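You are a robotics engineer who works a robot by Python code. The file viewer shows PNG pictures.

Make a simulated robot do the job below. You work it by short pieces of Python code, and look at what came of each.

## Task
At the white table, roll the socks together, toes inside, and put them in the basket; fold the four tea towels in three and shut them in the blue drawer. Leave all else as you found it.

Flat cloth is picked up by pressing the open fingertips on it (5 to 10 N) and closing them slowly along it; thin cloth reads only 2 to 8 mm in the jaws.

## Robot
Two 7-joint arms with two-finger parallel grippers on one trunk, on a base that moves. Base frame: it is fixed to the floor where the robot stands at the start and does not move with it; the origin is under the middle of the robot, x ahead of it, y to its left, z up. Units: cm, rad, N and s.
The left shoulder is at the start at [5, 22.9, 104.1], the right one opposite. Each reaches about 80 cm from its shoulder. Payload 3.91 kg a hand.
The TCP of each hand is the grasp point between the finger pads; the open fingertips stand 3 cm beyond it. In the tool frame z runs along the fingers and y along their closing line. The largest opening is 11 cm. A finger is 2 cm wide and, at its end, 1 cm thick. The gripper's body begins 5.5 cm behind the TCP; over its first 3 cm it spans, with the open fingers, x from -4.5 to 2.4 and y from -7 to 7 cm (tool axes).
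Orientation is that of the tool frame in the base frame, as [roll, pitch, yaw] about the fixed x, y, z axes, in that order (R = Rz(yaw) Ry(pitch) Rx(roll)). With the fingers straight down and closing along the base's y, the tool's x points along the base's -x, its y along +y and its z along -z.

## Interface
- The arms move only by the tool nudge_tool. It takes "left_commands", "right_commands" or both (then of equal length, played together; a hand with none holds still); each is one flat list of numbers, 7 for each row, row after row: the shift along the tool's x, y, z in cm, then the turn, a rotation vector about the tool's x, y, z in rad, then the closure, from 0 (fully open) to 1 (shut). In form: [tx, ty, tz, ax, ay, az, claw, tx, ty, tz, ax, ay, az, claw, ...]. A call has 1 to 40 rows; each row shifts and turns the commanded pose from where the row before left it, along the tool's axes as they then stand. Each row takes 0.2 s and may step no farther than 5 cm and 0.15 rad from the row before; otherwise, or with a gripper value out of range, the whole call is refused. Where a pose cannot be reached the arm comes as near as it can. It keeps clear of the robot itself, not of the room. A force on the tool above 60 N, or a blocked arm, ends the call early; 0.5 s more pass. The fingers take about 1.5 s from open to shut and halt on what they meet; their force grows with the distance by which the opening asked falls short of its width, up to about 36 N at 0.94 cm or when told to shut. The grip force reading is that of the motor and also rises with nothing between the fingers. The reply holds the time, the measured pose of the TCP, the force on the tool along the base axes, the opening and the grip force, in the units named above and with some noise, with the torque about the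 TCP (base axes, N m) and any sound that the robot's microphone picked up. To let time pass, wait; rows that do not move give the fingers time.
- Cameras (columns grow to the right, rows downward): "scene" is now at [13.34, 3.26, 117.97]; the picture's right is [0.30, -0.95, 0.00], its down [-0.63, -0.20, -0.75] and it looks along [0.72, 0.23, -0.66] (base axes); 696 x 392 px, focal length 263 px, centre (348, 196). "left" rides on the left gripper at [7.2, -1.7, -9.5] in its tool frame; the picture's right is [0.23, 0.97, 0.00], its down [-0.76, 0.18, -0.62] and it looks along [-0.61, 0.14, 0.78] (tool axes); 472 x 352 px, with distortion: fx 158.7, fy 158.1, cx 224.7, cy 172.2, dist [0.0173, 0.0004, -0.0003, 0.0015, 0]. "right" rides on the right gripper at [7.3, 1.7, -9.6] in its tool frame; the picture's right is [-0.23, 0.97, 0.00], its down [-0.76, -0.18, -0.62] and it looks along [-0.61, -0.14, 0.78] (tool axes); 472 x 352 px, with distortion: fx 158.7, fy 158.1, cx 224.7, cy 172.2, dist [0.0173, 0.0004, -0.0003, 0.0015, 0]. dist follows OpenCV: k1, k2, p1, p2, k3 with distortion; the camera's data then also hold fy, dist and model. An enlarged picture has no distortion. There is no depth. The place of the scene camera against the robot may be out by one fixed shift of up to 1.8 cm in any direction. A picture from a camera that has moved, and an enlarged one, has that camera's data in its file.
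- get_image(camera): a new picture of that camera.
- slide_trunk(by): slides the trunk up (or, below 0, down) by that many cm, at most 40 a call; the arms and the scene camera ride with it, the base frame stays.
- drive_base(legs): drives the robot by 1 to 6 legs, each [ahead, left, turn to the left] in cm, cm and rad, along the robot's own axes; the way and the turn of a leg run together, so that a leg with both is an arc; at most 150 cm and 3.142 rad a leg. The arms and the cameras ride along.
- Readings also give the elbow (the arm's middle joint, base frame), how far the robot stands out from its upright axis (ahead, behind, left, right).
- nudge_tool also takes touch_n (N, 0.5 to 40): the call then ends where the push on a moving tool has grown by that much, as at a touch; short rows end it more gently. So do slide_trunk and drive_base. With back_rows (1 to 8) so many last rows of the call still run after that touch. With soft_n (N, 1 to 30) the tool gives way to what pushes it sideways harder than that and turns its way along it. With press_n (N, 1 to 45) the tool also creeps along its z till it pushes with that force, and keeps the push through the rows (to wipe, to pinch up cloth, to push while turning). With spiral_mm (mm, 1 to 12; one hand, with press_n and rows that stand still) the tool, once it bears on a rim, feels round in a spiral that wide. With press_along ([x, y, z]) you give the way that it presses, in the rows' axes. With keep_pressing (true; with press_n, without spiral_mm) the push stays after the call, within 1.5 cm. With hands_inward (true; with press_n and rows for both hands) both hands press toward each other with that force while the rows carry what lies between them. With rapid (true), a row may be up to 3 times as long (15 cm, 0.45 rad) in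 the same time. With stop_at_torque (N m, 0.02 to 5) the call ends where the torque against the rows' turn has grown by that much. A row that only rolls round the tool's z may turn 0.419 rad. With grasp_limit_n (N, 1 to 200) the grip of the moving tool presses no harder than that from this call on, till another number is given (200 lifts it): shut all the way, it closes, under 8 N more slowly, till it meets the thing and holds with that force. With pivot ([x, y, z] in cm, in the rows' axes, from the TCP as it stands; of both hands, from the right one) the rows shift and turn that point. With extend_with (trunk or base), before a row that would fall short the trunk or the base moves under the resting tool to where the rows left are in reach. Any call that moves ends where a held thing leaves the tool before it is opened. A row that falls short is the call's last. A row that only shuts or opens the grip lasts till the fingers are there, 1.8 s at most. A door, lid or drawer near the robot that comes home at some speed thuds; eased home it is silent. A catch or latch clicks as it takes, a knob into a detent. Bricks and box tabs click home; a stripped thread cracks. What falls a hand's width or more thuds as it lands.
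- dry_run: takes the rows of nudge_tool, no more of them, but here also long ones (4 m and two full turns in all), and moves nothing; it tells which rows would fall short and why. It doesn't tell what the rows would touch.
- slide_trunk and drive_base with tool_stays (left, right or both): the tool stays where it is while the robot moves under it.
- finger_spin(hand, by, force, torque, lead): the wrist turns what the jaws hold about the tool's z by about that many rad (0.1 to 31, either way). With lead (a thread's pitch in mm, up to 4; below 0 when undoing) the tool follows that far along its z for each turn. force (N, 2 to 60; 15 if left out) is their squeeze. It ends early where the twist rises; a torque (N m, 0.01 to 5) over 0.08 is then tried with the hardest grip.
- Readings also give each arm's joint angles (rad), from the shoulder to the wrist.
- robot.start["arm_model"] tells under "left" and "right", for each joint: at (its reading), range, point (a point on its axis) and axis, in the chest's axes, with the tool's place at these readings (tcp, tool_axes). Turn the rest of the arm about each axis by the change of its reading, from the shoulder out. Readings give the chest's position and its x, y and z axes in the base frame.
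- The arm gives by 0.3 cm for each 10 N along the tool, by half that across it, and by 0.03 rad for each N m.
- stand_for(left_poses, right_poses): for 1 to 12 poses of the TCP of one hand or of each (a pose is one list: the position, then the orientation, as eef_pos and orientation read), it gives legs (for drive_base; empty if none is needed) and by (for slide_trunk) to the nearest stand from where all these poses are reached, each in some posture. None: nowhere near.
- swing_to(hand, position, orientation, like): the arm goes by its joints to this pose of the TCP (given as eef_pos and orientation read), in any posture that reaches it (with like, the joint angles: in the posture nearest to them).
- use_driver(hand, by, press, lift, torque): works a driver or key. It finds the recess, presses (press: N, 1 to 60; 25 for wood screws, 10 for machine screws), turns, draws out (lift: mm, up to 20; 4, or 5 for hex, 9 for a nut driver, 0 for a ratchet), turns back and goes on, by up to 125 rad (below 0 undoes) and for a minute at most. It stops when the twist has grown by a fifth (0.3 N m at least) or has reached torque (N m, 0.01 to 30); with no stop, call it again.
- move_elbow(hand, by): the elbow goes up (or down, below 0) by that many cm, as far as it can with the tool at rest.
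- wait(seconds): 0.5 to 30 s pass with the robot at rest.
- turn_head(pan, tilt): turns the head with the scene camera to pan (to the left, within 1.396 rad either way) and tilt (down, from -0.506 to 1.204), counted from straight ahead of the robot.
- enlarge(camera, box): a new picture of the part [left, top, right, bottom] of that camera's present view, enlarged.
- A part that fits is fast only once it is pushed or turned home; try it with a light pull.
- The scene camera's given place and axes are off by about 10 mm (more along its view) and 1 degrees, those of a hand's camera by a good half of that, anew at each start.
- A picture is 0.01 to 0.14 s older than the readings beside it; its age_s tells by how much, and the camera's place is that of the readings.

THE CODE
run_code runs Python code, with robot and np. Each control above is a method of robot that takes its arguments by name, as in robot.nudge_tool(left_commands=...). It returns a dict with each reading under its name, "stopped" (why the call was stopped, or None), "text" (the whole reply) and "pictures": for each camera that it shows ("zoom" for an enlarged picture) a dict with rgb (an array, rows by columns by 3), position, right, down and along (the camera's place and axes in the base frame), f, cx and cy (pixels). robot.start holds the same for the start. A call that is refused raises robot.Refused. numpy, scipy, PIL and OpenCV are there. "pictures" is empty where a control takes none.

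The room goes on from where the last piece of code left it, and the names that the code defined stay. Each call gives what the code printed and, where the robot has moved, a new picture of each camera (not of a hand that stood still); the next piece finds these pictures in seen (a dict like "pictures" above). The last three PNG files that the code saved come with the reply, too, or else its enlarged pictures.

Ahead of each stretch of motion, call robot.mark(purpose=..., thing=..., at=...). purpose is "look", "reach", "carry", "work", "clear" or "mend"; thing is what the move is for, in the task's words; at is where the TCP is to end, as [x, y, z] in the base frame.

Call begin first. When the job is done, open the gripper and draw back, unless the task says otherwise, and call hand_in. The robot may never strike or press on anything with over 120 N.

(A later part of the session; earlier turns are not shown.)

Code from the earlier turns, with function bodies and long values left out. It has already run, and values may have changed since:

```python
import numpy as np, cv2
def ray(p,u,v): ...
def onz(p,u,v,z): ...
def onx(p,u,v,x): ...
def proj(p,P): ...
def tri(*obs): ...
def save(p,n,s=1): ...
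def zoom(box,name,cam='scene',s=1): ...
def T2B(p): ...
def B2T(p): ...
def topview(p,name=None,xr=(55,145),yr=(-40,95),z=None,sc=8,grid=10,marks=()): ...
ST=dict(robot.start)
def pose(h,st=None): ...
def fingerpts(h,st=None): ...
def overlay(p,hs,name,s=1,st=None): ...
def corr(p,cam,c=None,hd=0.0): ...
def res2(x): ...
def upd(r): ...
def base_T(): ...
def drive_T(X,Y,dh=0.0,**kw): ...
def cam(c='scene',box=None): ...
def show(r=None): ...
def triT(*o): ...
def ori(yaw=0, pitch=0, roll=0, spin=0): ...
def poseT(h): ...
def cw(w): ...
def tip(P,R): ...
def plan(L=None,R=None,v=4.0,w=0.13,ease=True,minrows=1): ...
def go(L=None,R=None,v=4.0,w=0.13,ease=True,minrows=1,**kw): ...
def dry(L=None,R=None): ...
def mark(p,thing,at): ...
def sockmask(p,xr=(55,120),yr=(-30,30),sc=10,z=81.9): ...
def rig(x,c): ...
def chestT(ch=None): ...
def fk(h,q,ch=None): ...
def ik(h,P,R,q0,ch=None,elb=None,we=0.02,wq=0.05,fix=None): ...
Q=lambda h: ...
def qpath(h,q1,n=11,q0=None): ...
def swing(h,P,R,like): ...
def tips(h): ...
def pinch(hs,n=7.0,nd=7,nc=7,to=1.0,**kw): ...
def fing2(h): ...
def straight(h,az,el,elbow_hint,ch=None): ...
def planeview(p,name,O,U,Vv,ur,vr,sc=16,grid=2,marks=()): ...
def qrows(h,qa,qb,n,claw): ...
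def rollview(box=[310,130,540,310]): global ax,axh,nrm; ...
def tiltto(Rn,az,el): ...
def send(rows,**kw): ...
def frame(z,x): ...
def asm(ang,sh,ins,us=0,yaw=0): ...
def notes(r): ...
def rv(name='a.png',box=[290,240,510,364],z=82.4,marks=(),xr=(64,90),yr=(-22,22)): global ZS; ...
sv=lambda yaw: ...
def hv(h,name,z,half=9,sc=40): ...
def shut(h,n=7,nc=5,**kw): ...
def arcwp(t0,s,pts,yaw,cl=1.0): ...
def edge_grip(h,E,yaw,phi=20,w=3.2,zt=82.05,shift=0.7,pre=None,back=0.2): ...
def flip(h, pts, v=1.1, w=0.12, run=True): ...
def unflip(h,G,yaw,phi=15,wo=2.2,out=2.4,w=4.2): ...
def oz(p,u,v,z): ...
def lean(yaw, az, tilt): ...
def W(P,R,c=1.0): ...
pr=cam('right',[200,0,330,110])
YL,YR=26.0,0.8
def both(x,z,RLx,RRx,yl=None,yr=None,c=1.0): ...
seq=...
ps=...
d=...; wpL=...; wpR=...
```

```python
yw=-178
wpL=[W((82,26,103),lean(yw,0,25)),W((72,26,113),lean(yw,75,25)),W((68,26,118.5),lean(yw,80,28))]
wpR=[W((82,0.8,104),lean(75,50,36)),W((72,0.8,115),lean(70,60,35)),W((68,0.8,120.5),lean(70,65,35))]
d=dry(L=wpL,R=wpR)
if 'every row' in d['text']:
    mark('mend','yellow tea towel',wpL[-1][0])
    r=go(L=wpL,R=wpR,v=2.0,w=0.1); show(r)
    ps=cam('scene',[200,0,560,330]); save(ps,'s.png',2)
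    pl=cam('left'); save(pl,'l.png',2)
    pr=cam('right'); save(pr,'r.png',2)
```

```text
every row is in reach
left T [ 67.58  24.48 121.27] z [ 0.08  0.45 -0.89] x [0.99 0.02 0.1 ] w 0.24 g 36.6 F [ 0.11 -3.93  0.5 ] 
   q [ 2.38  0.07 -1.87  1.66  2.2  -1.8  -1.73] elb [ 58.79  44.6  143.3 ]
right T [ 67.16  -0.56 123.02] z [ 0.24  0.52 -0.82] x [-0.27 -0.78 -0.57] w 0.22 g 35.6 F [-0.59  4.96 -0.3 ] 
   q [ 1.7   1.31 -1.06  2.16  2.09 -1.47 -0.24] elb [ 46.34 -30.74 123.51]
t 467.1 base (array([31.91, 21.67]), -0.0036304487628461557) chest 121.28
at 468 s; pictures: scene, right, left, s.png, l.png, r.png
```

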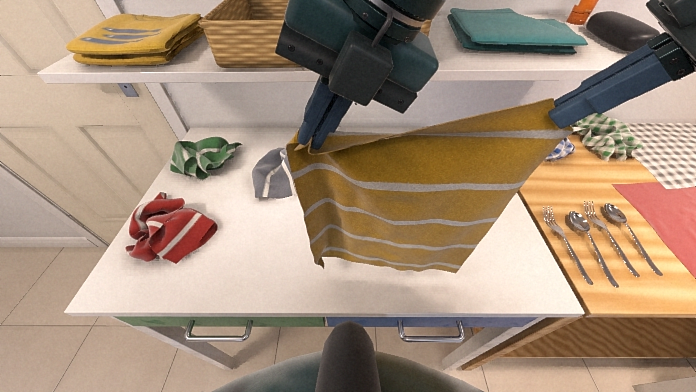

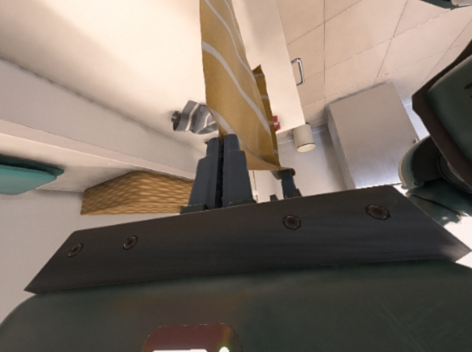

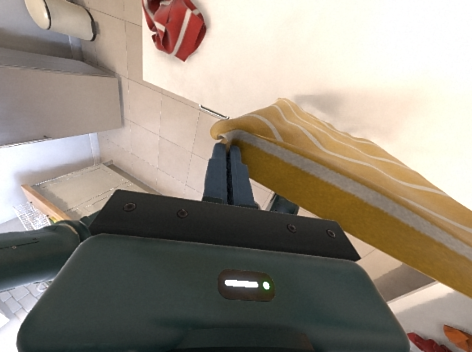

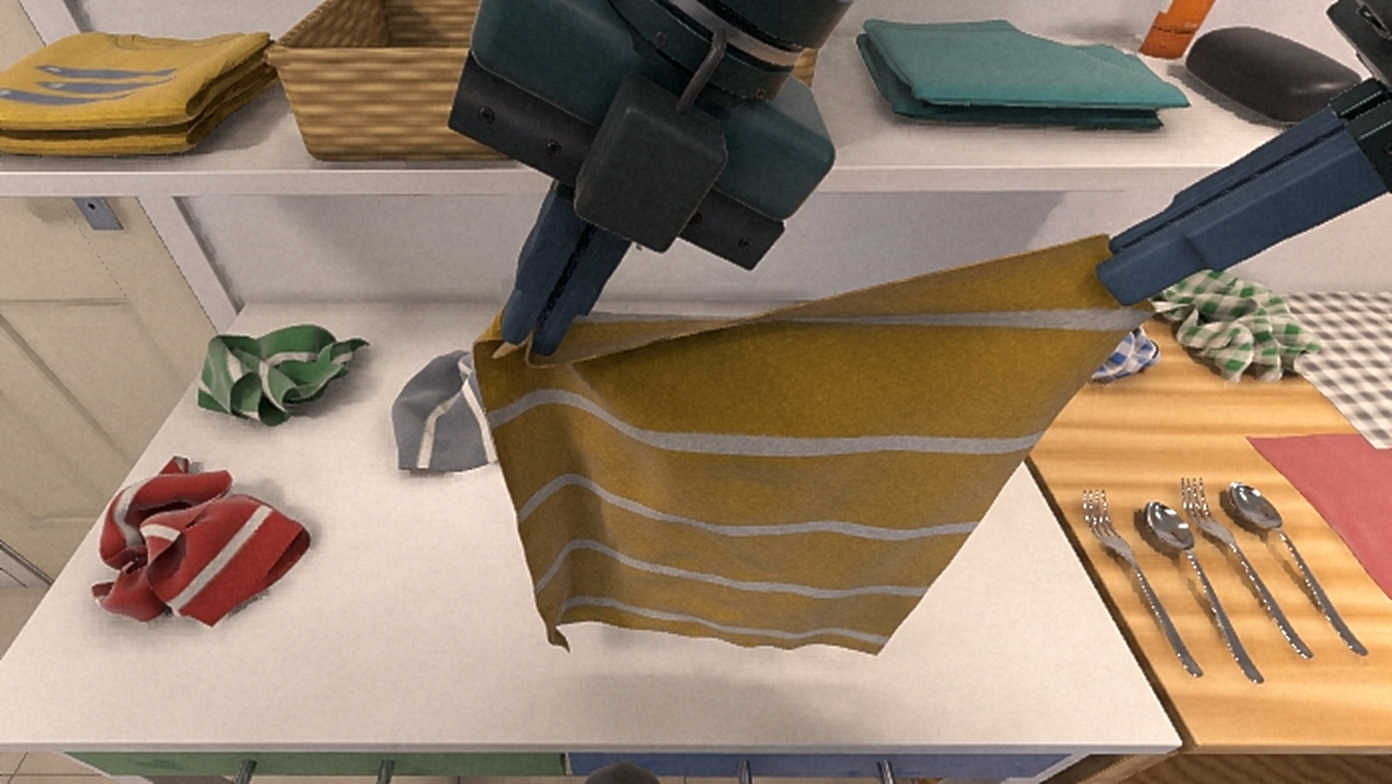

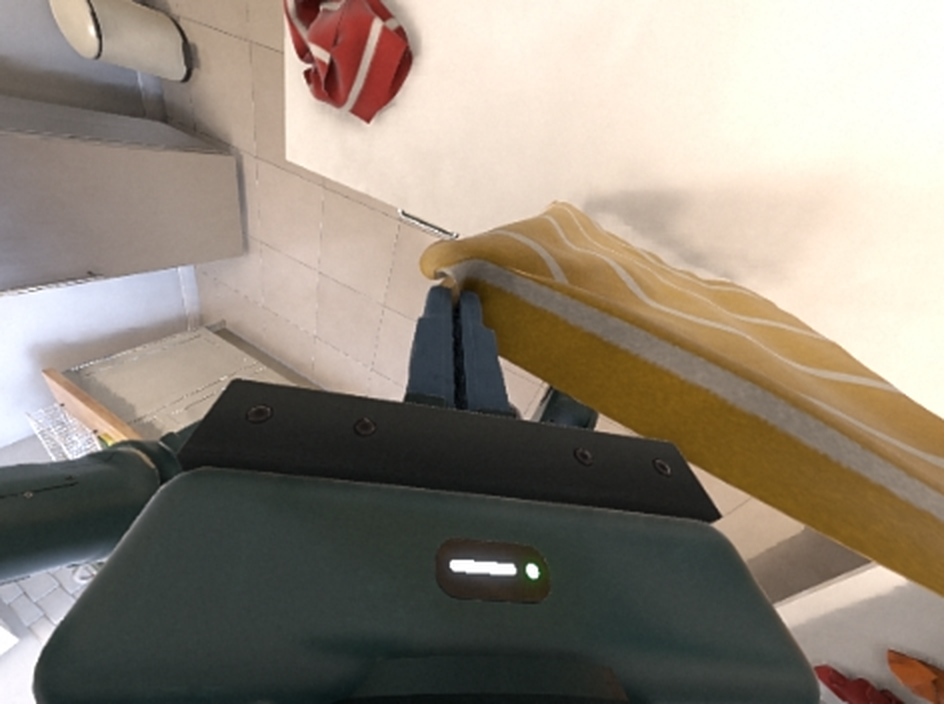

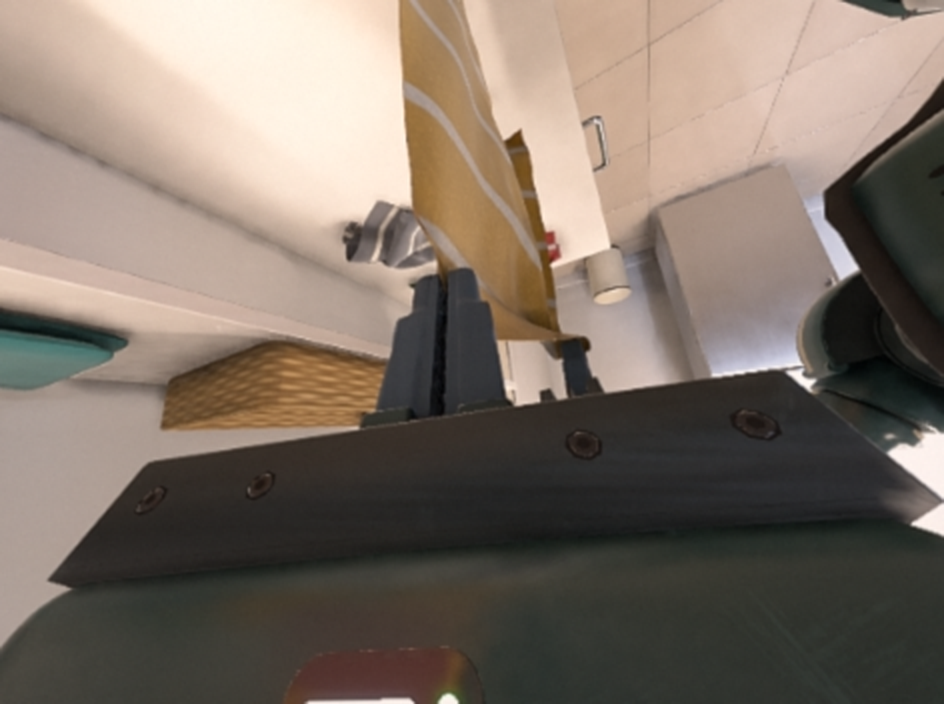

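```python
RLh=lean(-215,80,28); RRh=lean(70,65,35)
wpL=[W((65,28.0,118.0),RLh)]; wpR=[W((65,3.4,119.5),RRh)]
d=dry(L=wpL,R=wpR)
if 'every row' in d['text']:
    mark('mend','yellow tea towel',wpL[-1][0])
    r=go(L=wpL,R=wpR,v=1.0,w=0.1); show(r)
    ps=cam('scene',[200,60,480,330]); save(ps,'s.png',2)
    pr=cam('right'); save(pr,'r.png',2)
```

```text
every row is in reach
left T [ 64.79  26.61 120.75] z [ 0.08  0.46 -0.88] x [ 0.83 -0.53 -0.2 ] w 0.24 g 36.4 F [ 0.49 -5.35  0.5 ] 
   q [ 2.4   0.13 -1.84  1.8   2.23 -1.78 -2.31] elb [ 58.17  46.79 143.69]
right T [ 64.29   1.86 121.96] z [ 0.24  0.52 -0.82] x [-0.26 -0.78 -0.57] w 0.22 g 35.8 F [-0.9   6.27  0.  ] 
   q [ 1.75  1.32 -1.09  2.29  2.1  -1.4  -0.13] elb [ 45.76 -30.94 123.79]
t 472.1 base (array([31.91, 21.67]), -0.0036304487628461557) chest 121.22
at 473 s; pictures: scene, right, left, s.png, r.png
```

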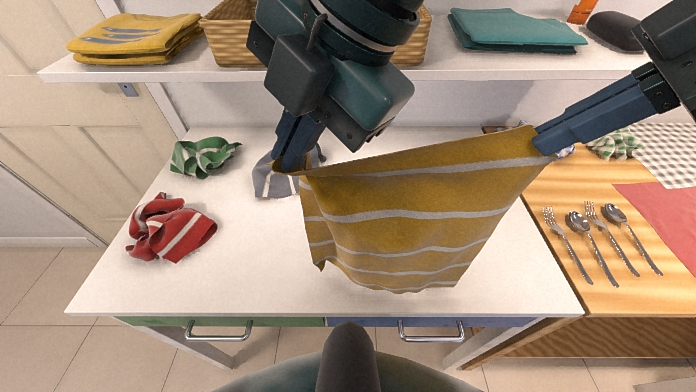

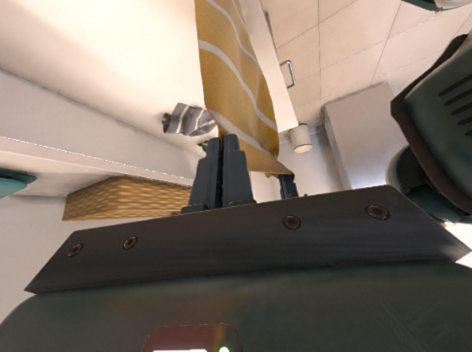

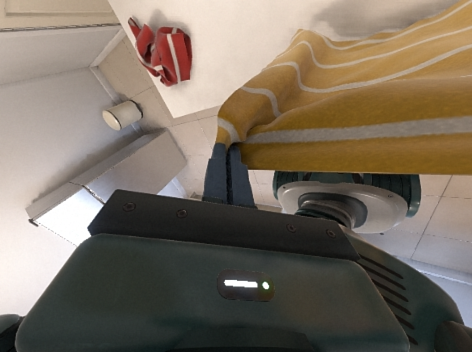

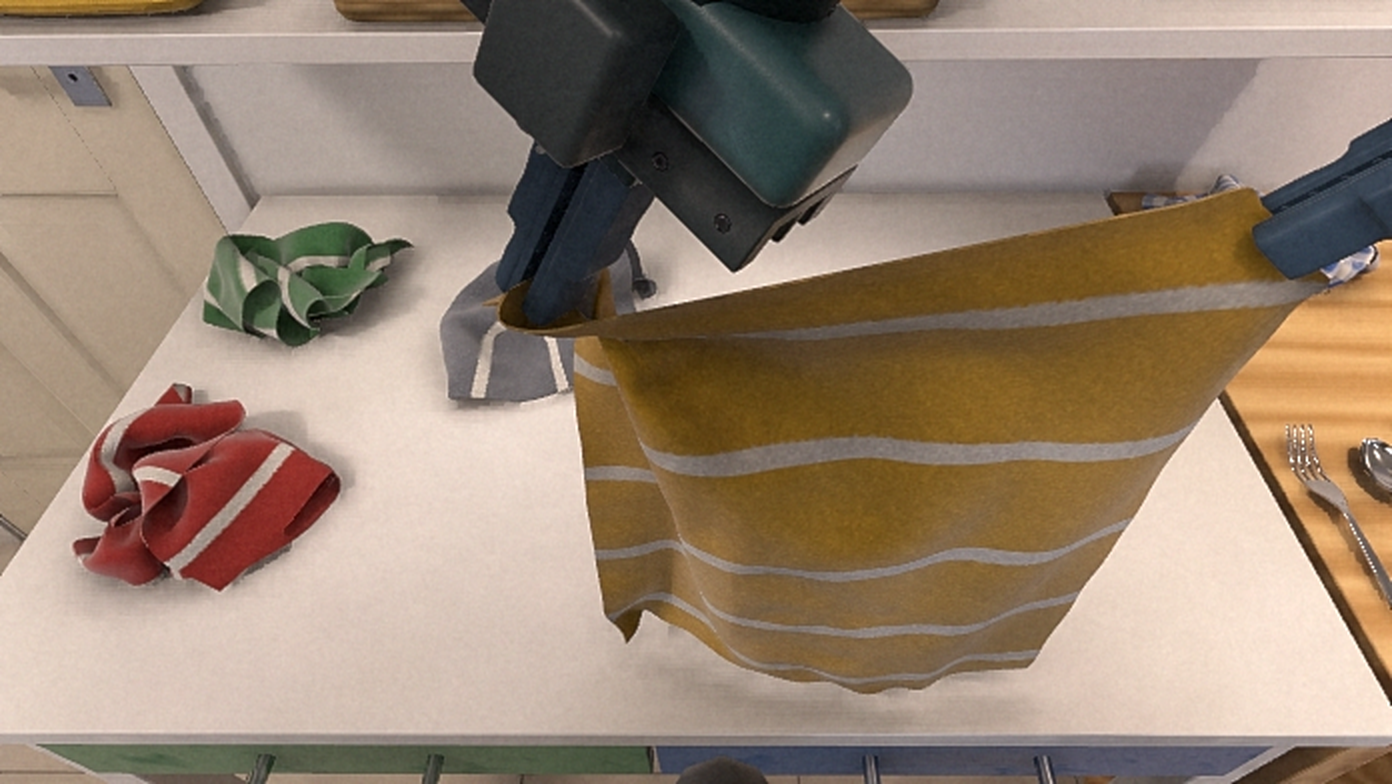

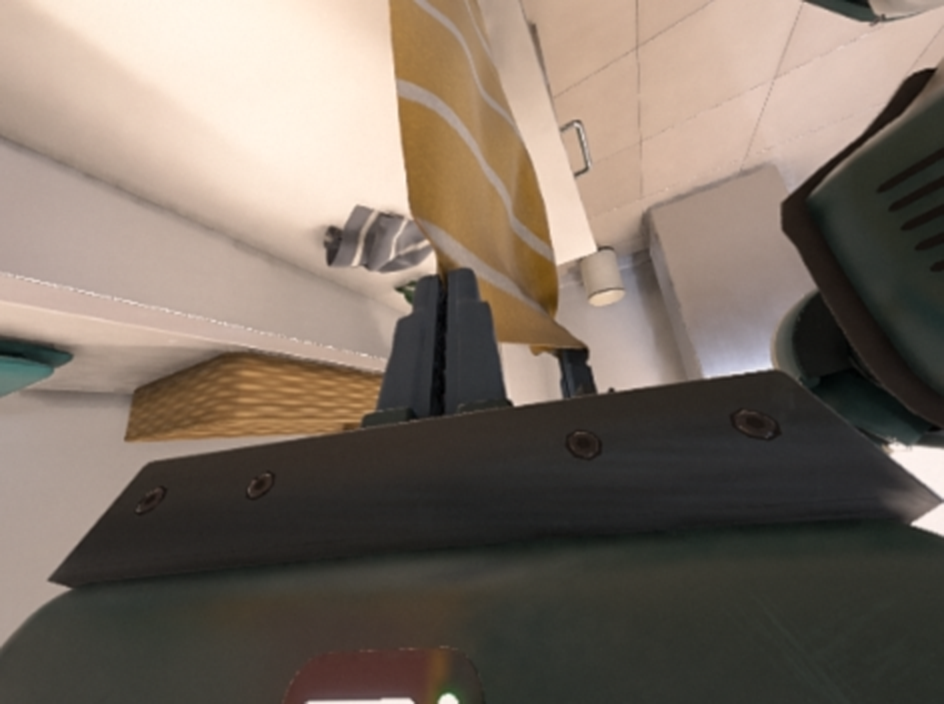

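```python
wpL=[W((63.5,28.0,118.3),lean(-198,80,28)),W((67,26.8,115.0),lean(-198,78,28)),W((80,25.3,103.7),lean(-195,60,30)),W((92,25.0,93),lean(-190,35,38))]
wpR=[W((63.5,3.6,119.3),lean(70,65,35)),W((67,2.4,116.0),lean(70,65,35)),W((80,0.9,104.7),lean(75,50,36)),W((92,0.5,94),lean(80,38,38))]
d=dry(L=wpL,R=wpR)
if 'every row' in d['text']:
    mark('work','yellow tea towel',wpL[-1][0])
    r=go(L=wpL,R=wpR,v=1.5,w=0.1); show(r)
    ps=cam('scene',[260,130,520,320]); save(ps,'s.png',2)
    topview(ps,'t.png',xr=(60,100),yr=(-8,34),z=82.0,sc=20,grid=2)
```

```text
every row is in reach
left T [90.62 24.21 95.16] z [ 0.5   0.36 -0.79] x [ 0.86 -0.27  0.43] w 0.24 g 35.4 F [ 0.16  0.68 -1.3 ] 
   q [ 1.7  -0.08 -2.19  1.17  1.29 -1.27 -1.93] elb [ 67.54  40.26 124.08]
right T [90.59 -0.8  96.34] z [ 0.49  0.38 -0.79] x [-0.05 -0.89 -0.46] w 0.22 g 35.7 F [-0.42  0.41  0.6 ] 
   q [ 1.26  0.91 -1.45  1.56  1.39 -0.79 -0.75] elb [ 56.52 -24.51 115.28]
t 481.3 base (array([31.91, 21.67]), -0.0036304487628461557) chest 121.25
at 481 s; pictures: scene, right, left, s.png, t.png
```

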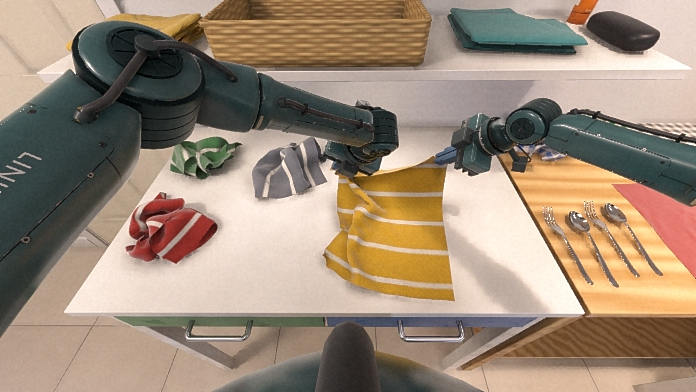

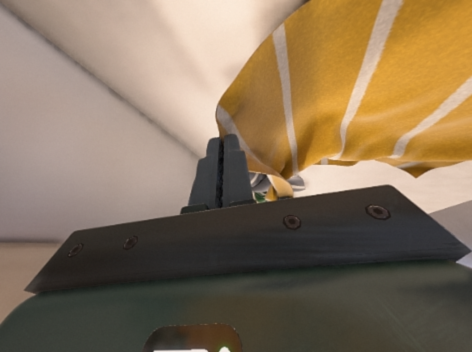

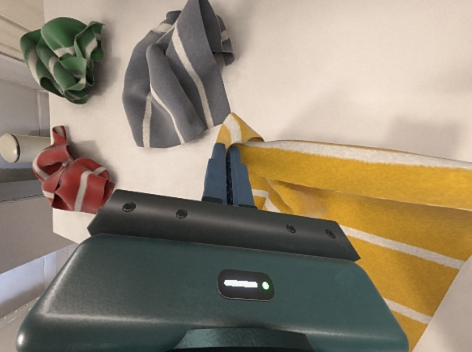

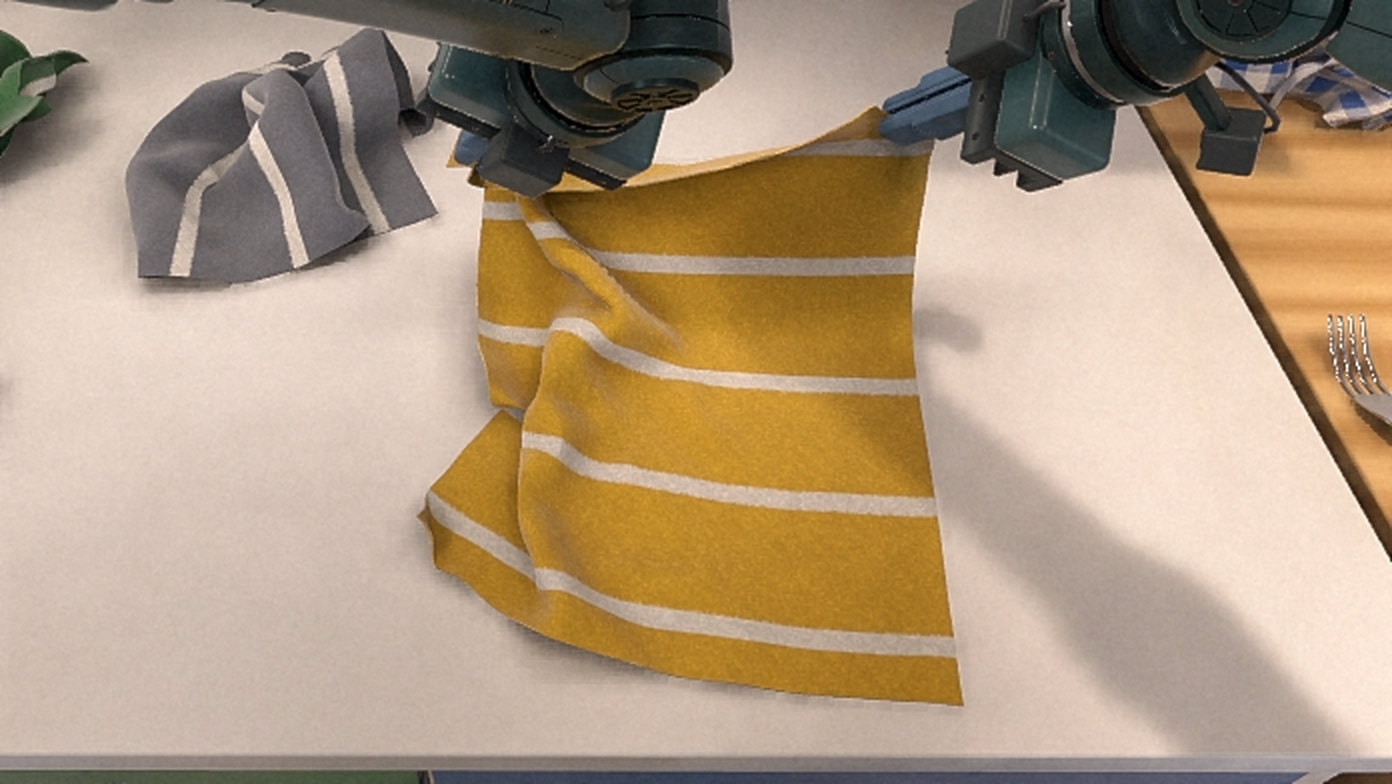

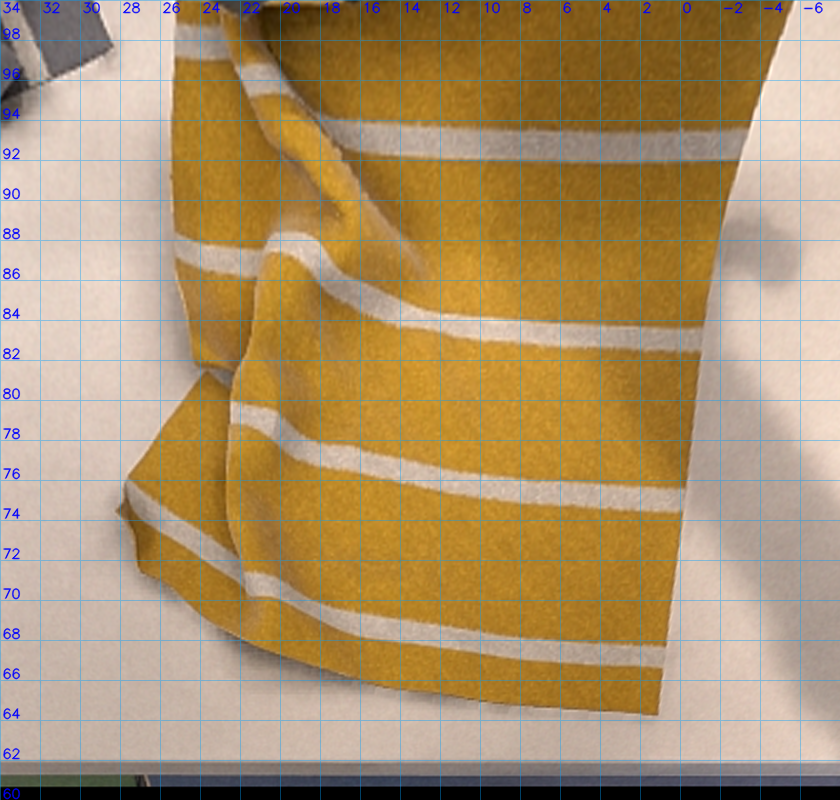

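```python
RLe=lean(-185,-5,38); RRe=lean(80,30,40)
wpL=[W((97,23.5,86.5),RLe)]; wpR=[W((98,-0.5,86),RRe)]
d=dry(L=wpL,R=wpR)
if 'every row' in d['text']:
    mark('mend','yellow tea towel',wpL[-1][0])
    r=go(L=wpL,R=wpR,v=1.5,w=0.12)
    r=go(L=[(wpL[0][0],RLe,cw(3))],R=[(wpR[0][0],RRe,cw(3))],minrows=3,ease=False)
    RL=ori(-125,0,0); RR=ori(128,0,0)
    wpL=[W((92,24.5,91),lean(-180,-5,33),cw(4)),W((80,27,93),lean(-150,-20,12),cw(4.2)),W((73,27,90),RL,cw(4.2))]
    wpR=[W((93,-1.5,91),lean(85,30,35),cw(4)),W((78,0,93),lean(105,30,15),cw(4.2)),W((66.6,3.0,88),RR,cw(4.2))]
    d=dry(L=wpL,R=wpR)
    if 'every row' in d['text']:
        mark('reach','yellow tea towel',wpL[-1][0])
        r=go(L=wpL,R=wpR,v=2.8,w=0.14); show(r)
        ps=cam('scene',[260,130,520,320]); save(ps,'s.png',2)
        hv('left','hl.png',82.2); hv('right','hr.png',82.0)
```

```text
every row is in reach
every row is in reach
left T [72.91 26.93 92.99] z [ 0. -0. -1.] x [ 0.57  0.82 -0.  ] w 4.27 g 0.0 F [-0.02 -0.1   0.  ] 
   q [ 1.68  0.37 -2.    1.8   1.58 -1.17 -0.77] elb [ 66.42  54.   123.59]
right T [66.55  2.95 91.02] z [ 0.  0. -1.] x [ 0.62 -0.79  0.  ] w 4.25 g 0.0 F [0.44 0.1  1.1 ] 
   q [ 1.35  0.92 -1.73  2.17  1.26 -1.37 -0.94] elb [ 56.56 -24.71 116.4 ]
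t 490.3 base (array([31.91, 21.67]), -0.0036304487628461557) chest 121.31
at 490 s; pictures: scene, right, left, s.png, hl.png, hr.png
```

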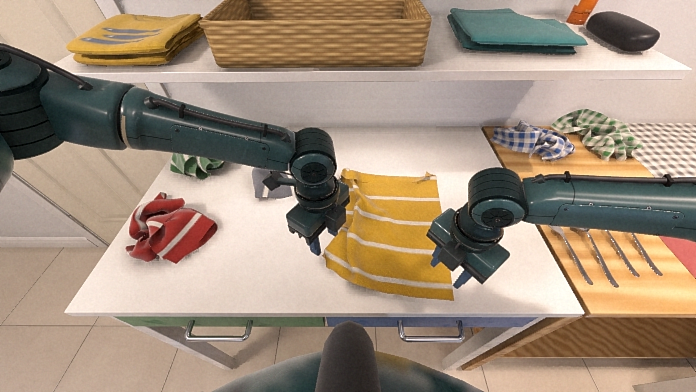

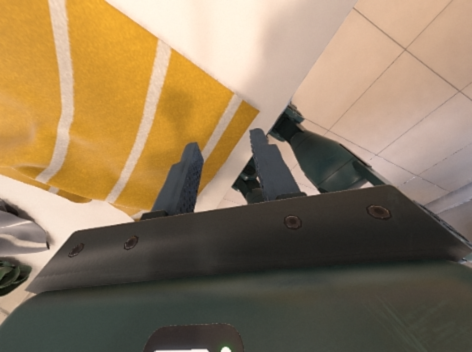

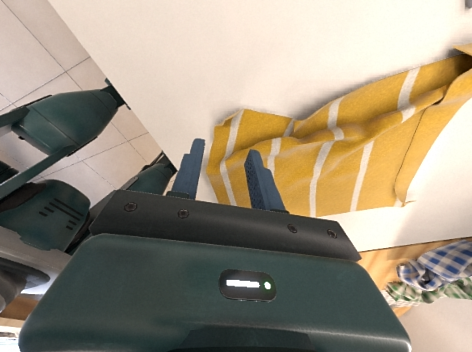

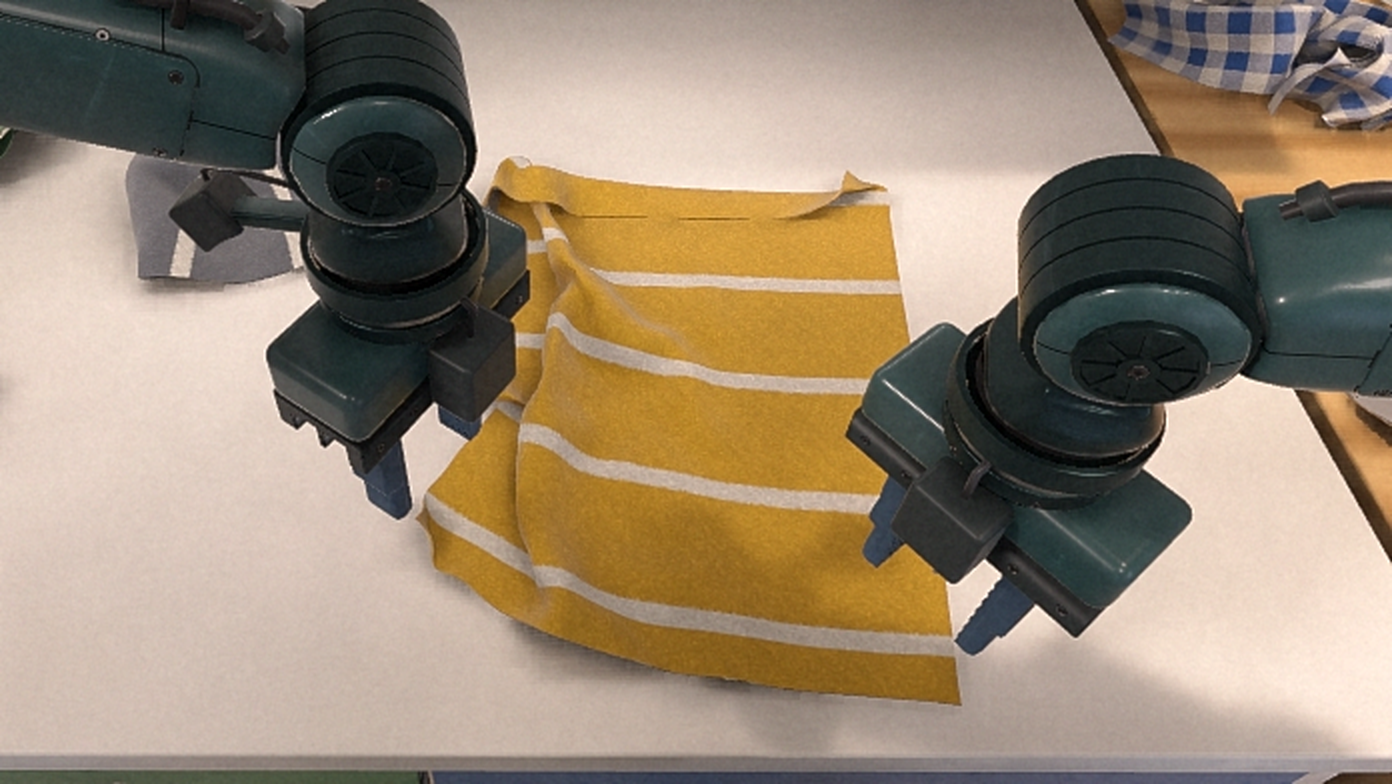

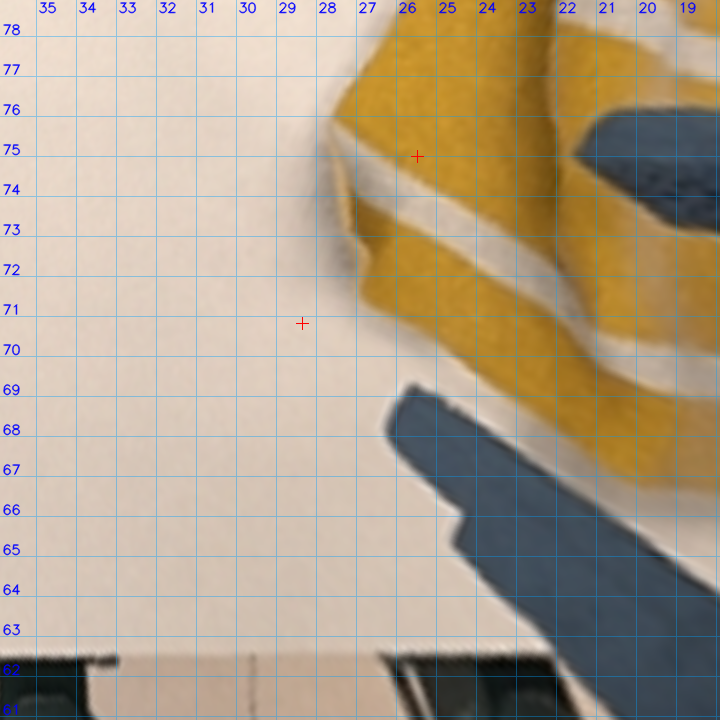

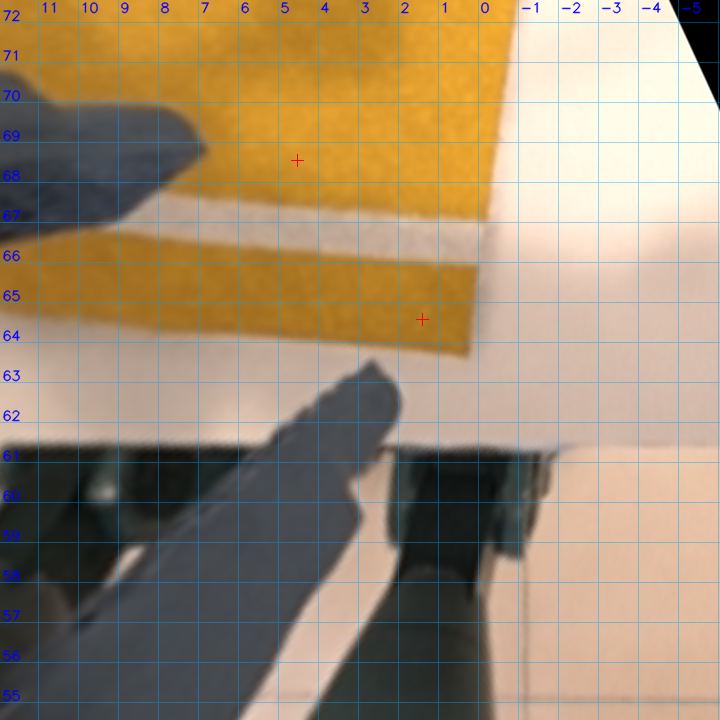

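```python
pl=cam('left',[185,90,275,160]); save(pl,'l.png',2)
ps=cam('scene',[305,235,355,280]); save(ps,'s.png',2)
```

```text
at 490 s; pictures: l.png, s.png
```

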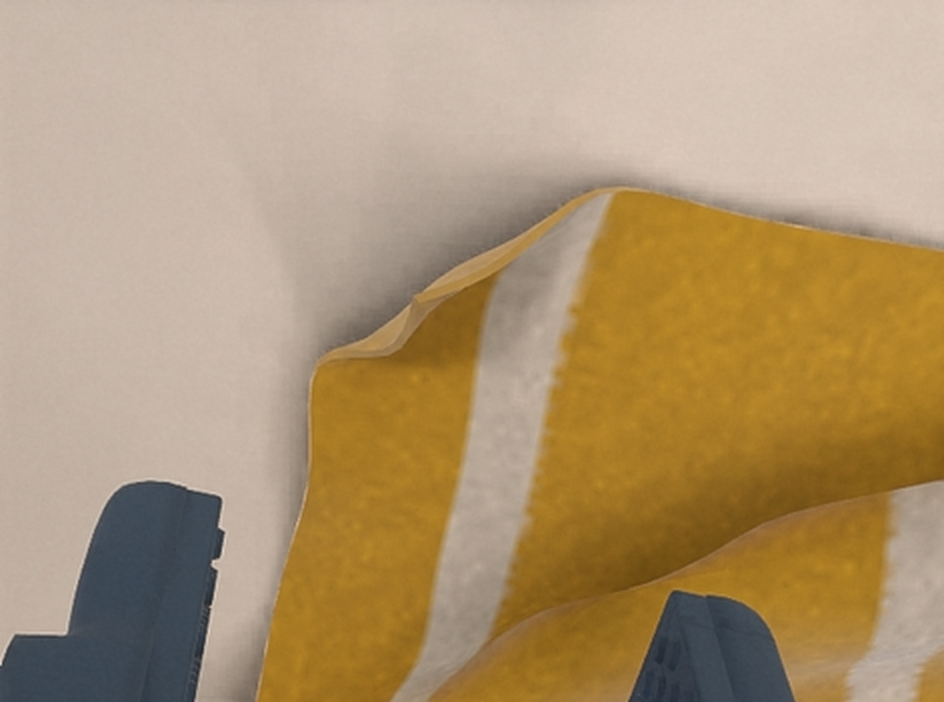

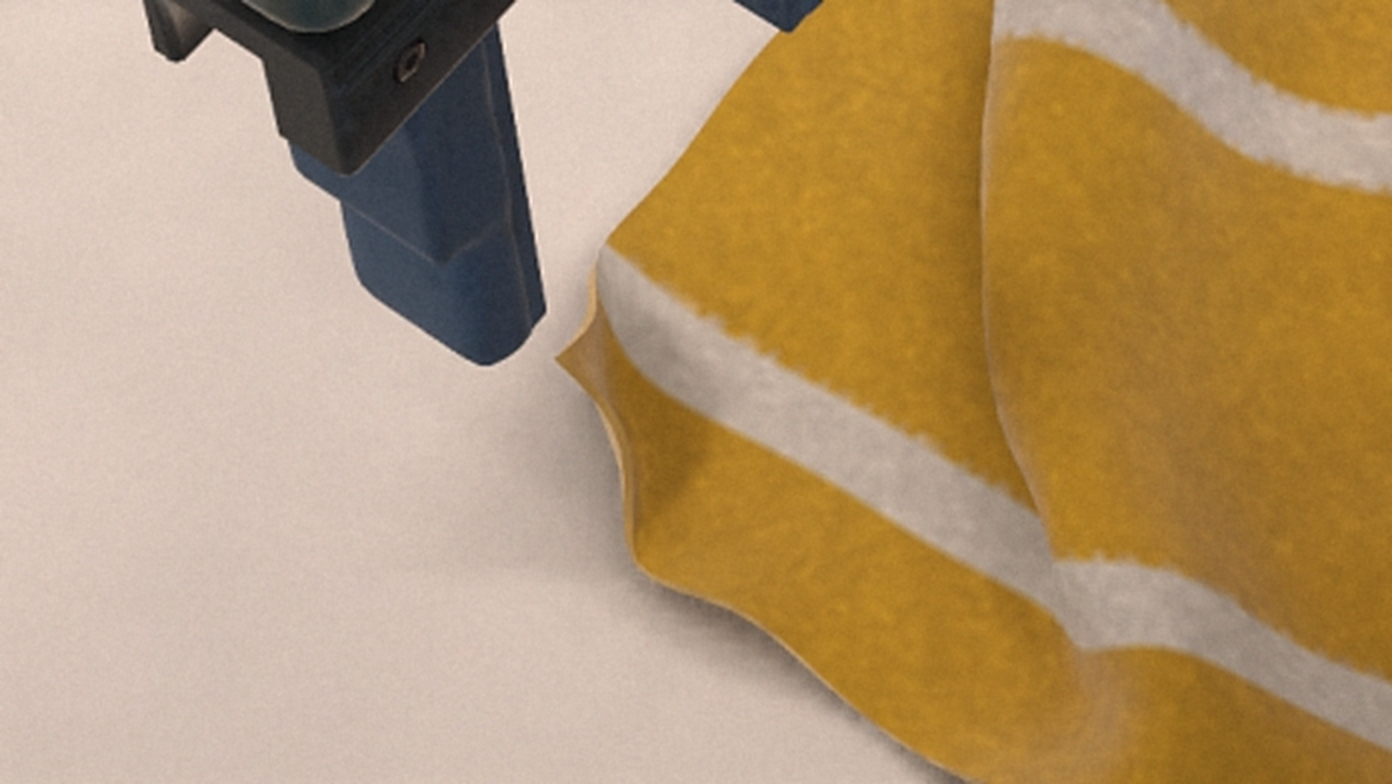

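```python
print(triT((pl,418/2,297/2),(ps,556/2,358/2)))
RL=ori(-170,0,0); RR=ori(130,0,0)
GL=np.array([73.5,27.2,82.6]); GR=np.array([66.05,2.25,82.3])
wpL=[W(GL+[0,0,4],RL,cw(3.2)),W(GL,RL,cw(3.2))]; wpR=[W(GR+[0,0,2.5],RR,cw(4)),W(GR,RR,cw(4))]
d=dry(L=wpL,R=wpR)
if 'every row' in d['text']:
    mark('reach','yellow tea towel',wpL[-1][0])
    r=go(L=wpL,R=wpR,v=1.5,w=0.14)
    pl=cam('left',[170,70,290,170]); save(pl,'l0.png',2)
    mark('work','yellow tea towel',wpL[-1][0])
    r=go(L=[W(GL,RL,1.0)],minrows=4,ease=False); print(ST['left_width'])
    r=pinch(['right'],n=8,nd=2,nc=9)
    pl=cam('left',[170,70,290,170]); save(pl,'l.png',2)
    pr=cam('right',[165,70,285,170]); save(pr,'r.png',2)
```

```text
(array([73.3 , 27.93, 84.01]), array([0.11, 0.11]))
every row is in reach
0.19
down right [66.05  2.21 82.11] [-0.62 -0.47  6.8 ]
shut right [66.1   2.27 82.09] [ 0.54 -0.33  8.2 ] 0.0 27.8
at 499 s; pictures: scene, right, left, l0.png, l.png, r.png
```

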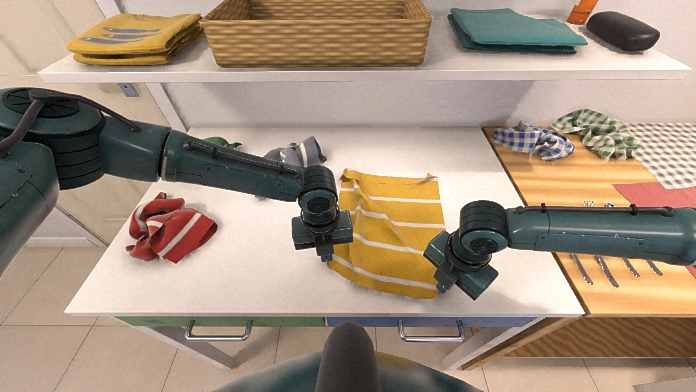

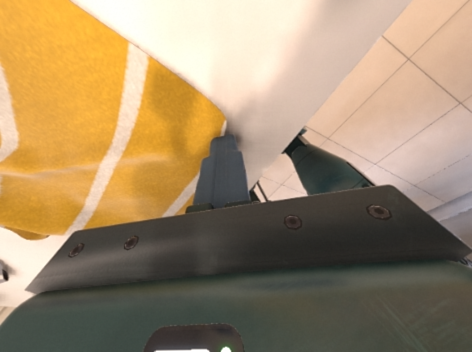

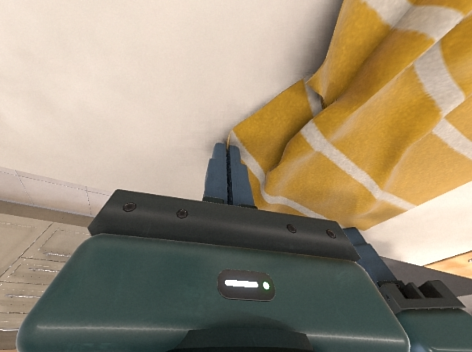

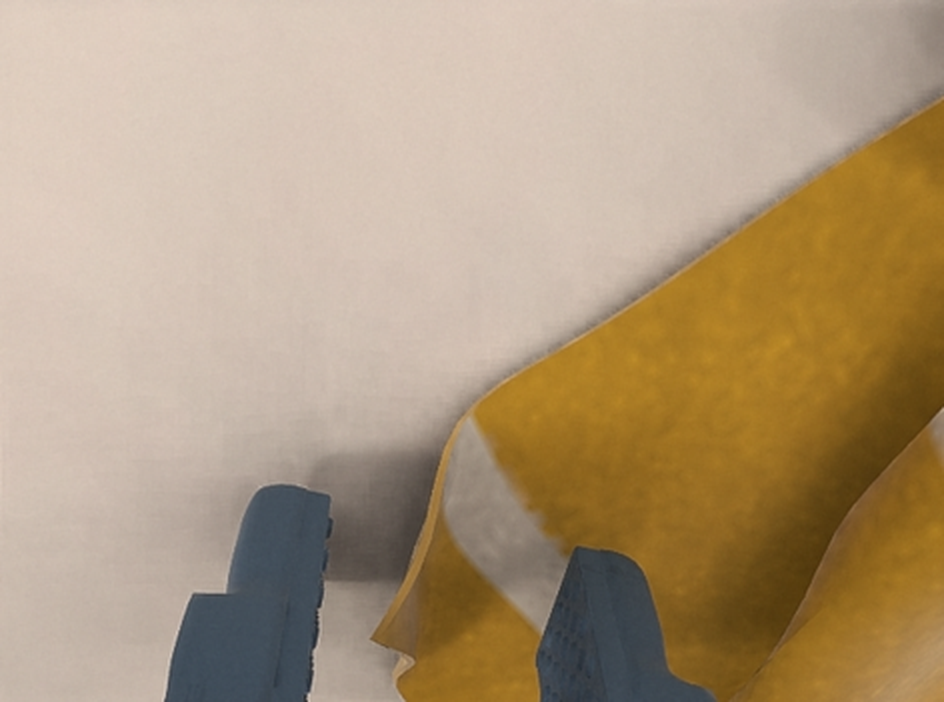

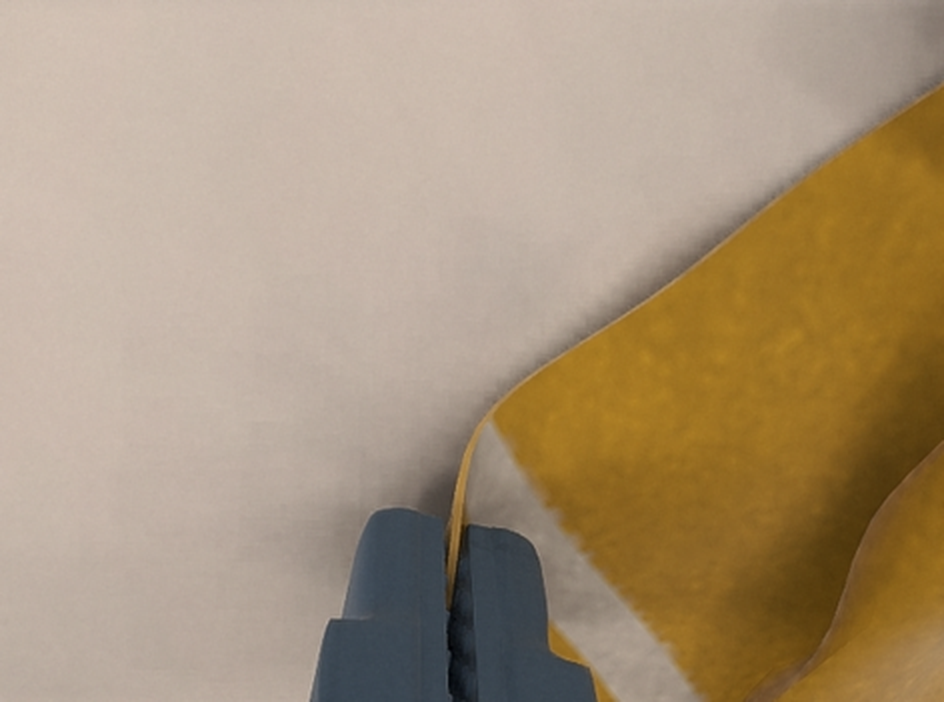

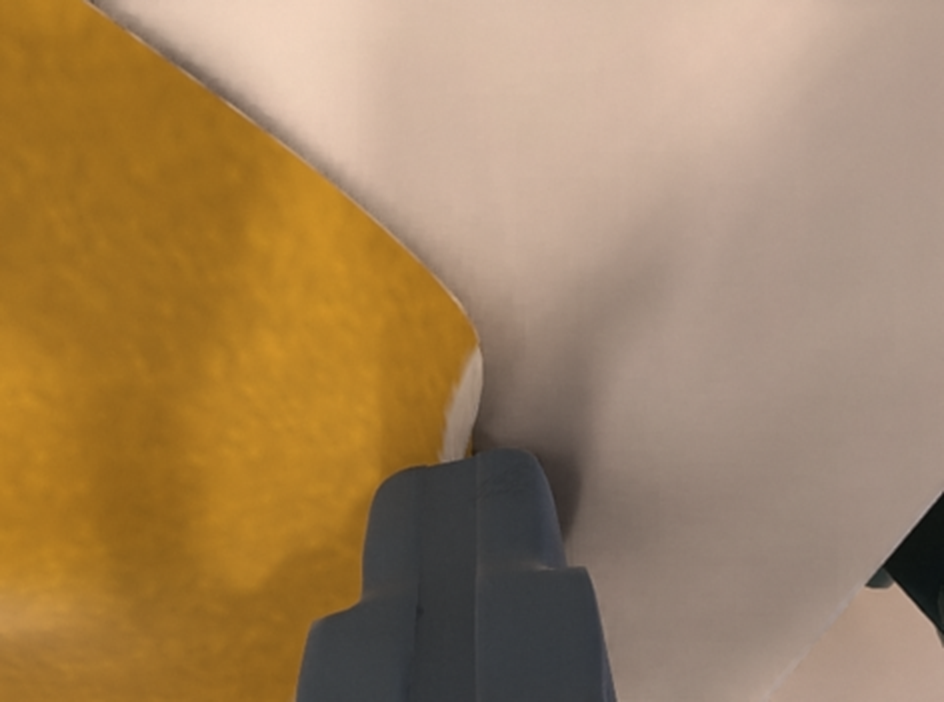

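```python
mark('work','yellow tea towel',tip(GR+[0,0,3],RR))
r=go(L=[W(GL+[-1,1,3],ori(-160,0,0))],R=[W(GR+[0,0,3],RR)],v=1.0)
print(ST['left_width'],ST['right_width'],ST['right_grasp_force'])
pr=cam('right',[165,70,285,170]); save(pr,'r.png',2)
ps=cam('scene',[400,250,490,310]); save(ps,'s.png',1)
```

```text
0.19 0.0 28.0
at 500 s; pictures: scene, right, left, r.png, s.png
```

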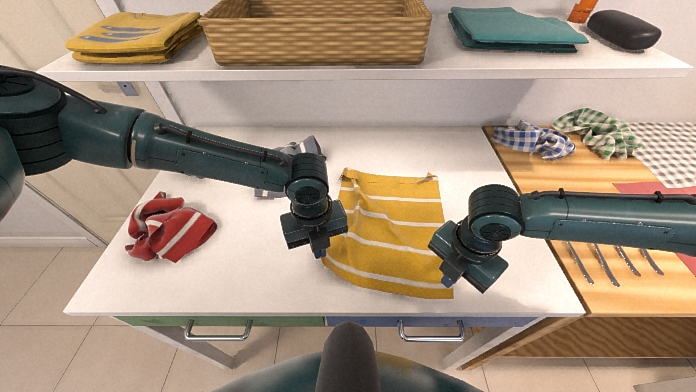

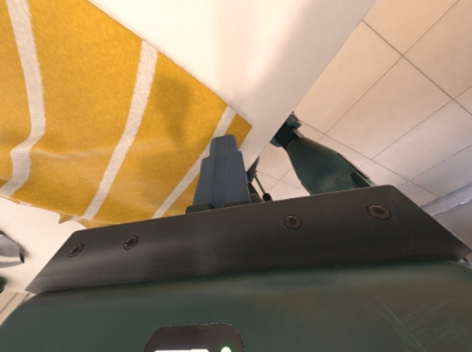

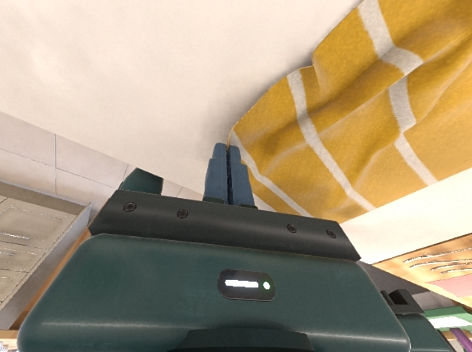

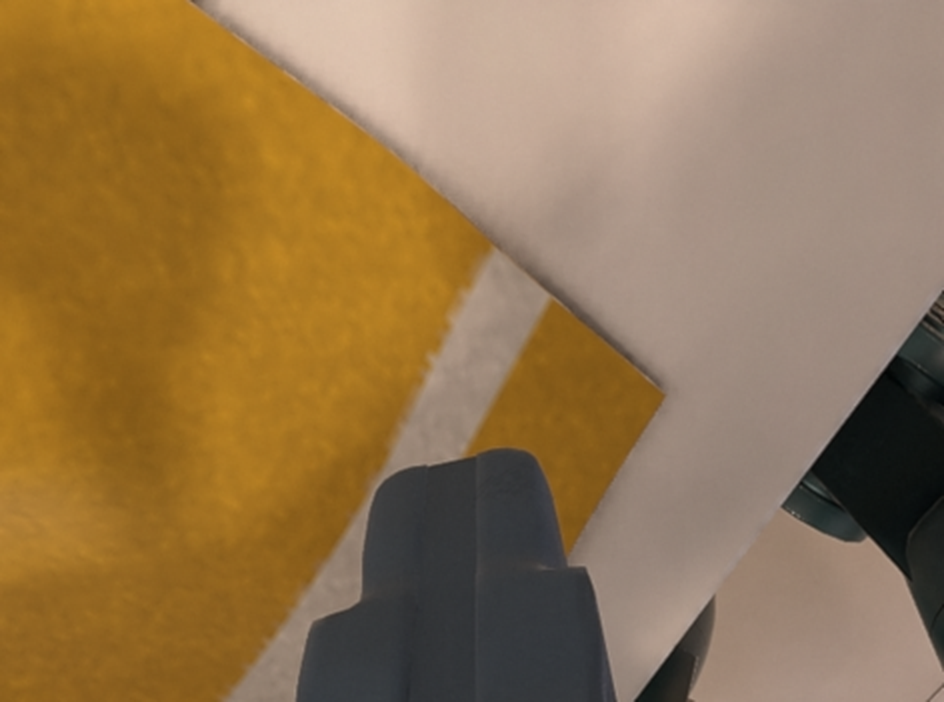

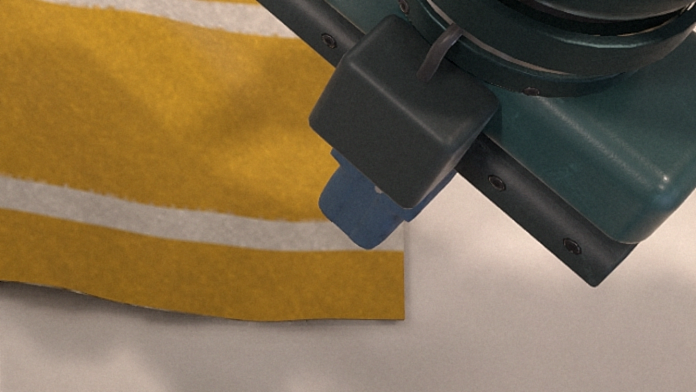

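```python
RR=ori(87,0,0)
mark('mend','yellow tea towel',tip(np.array([66.7,1.0,82.3]),RR))
r=go(R=[W((66.6,1.2,84.8),RR,cw(4.4))],v=1.0,w=0.14)
hv('right','hr.png',82.0)
```

```text
at 502 s; pictures: scene, right, hr.png
```

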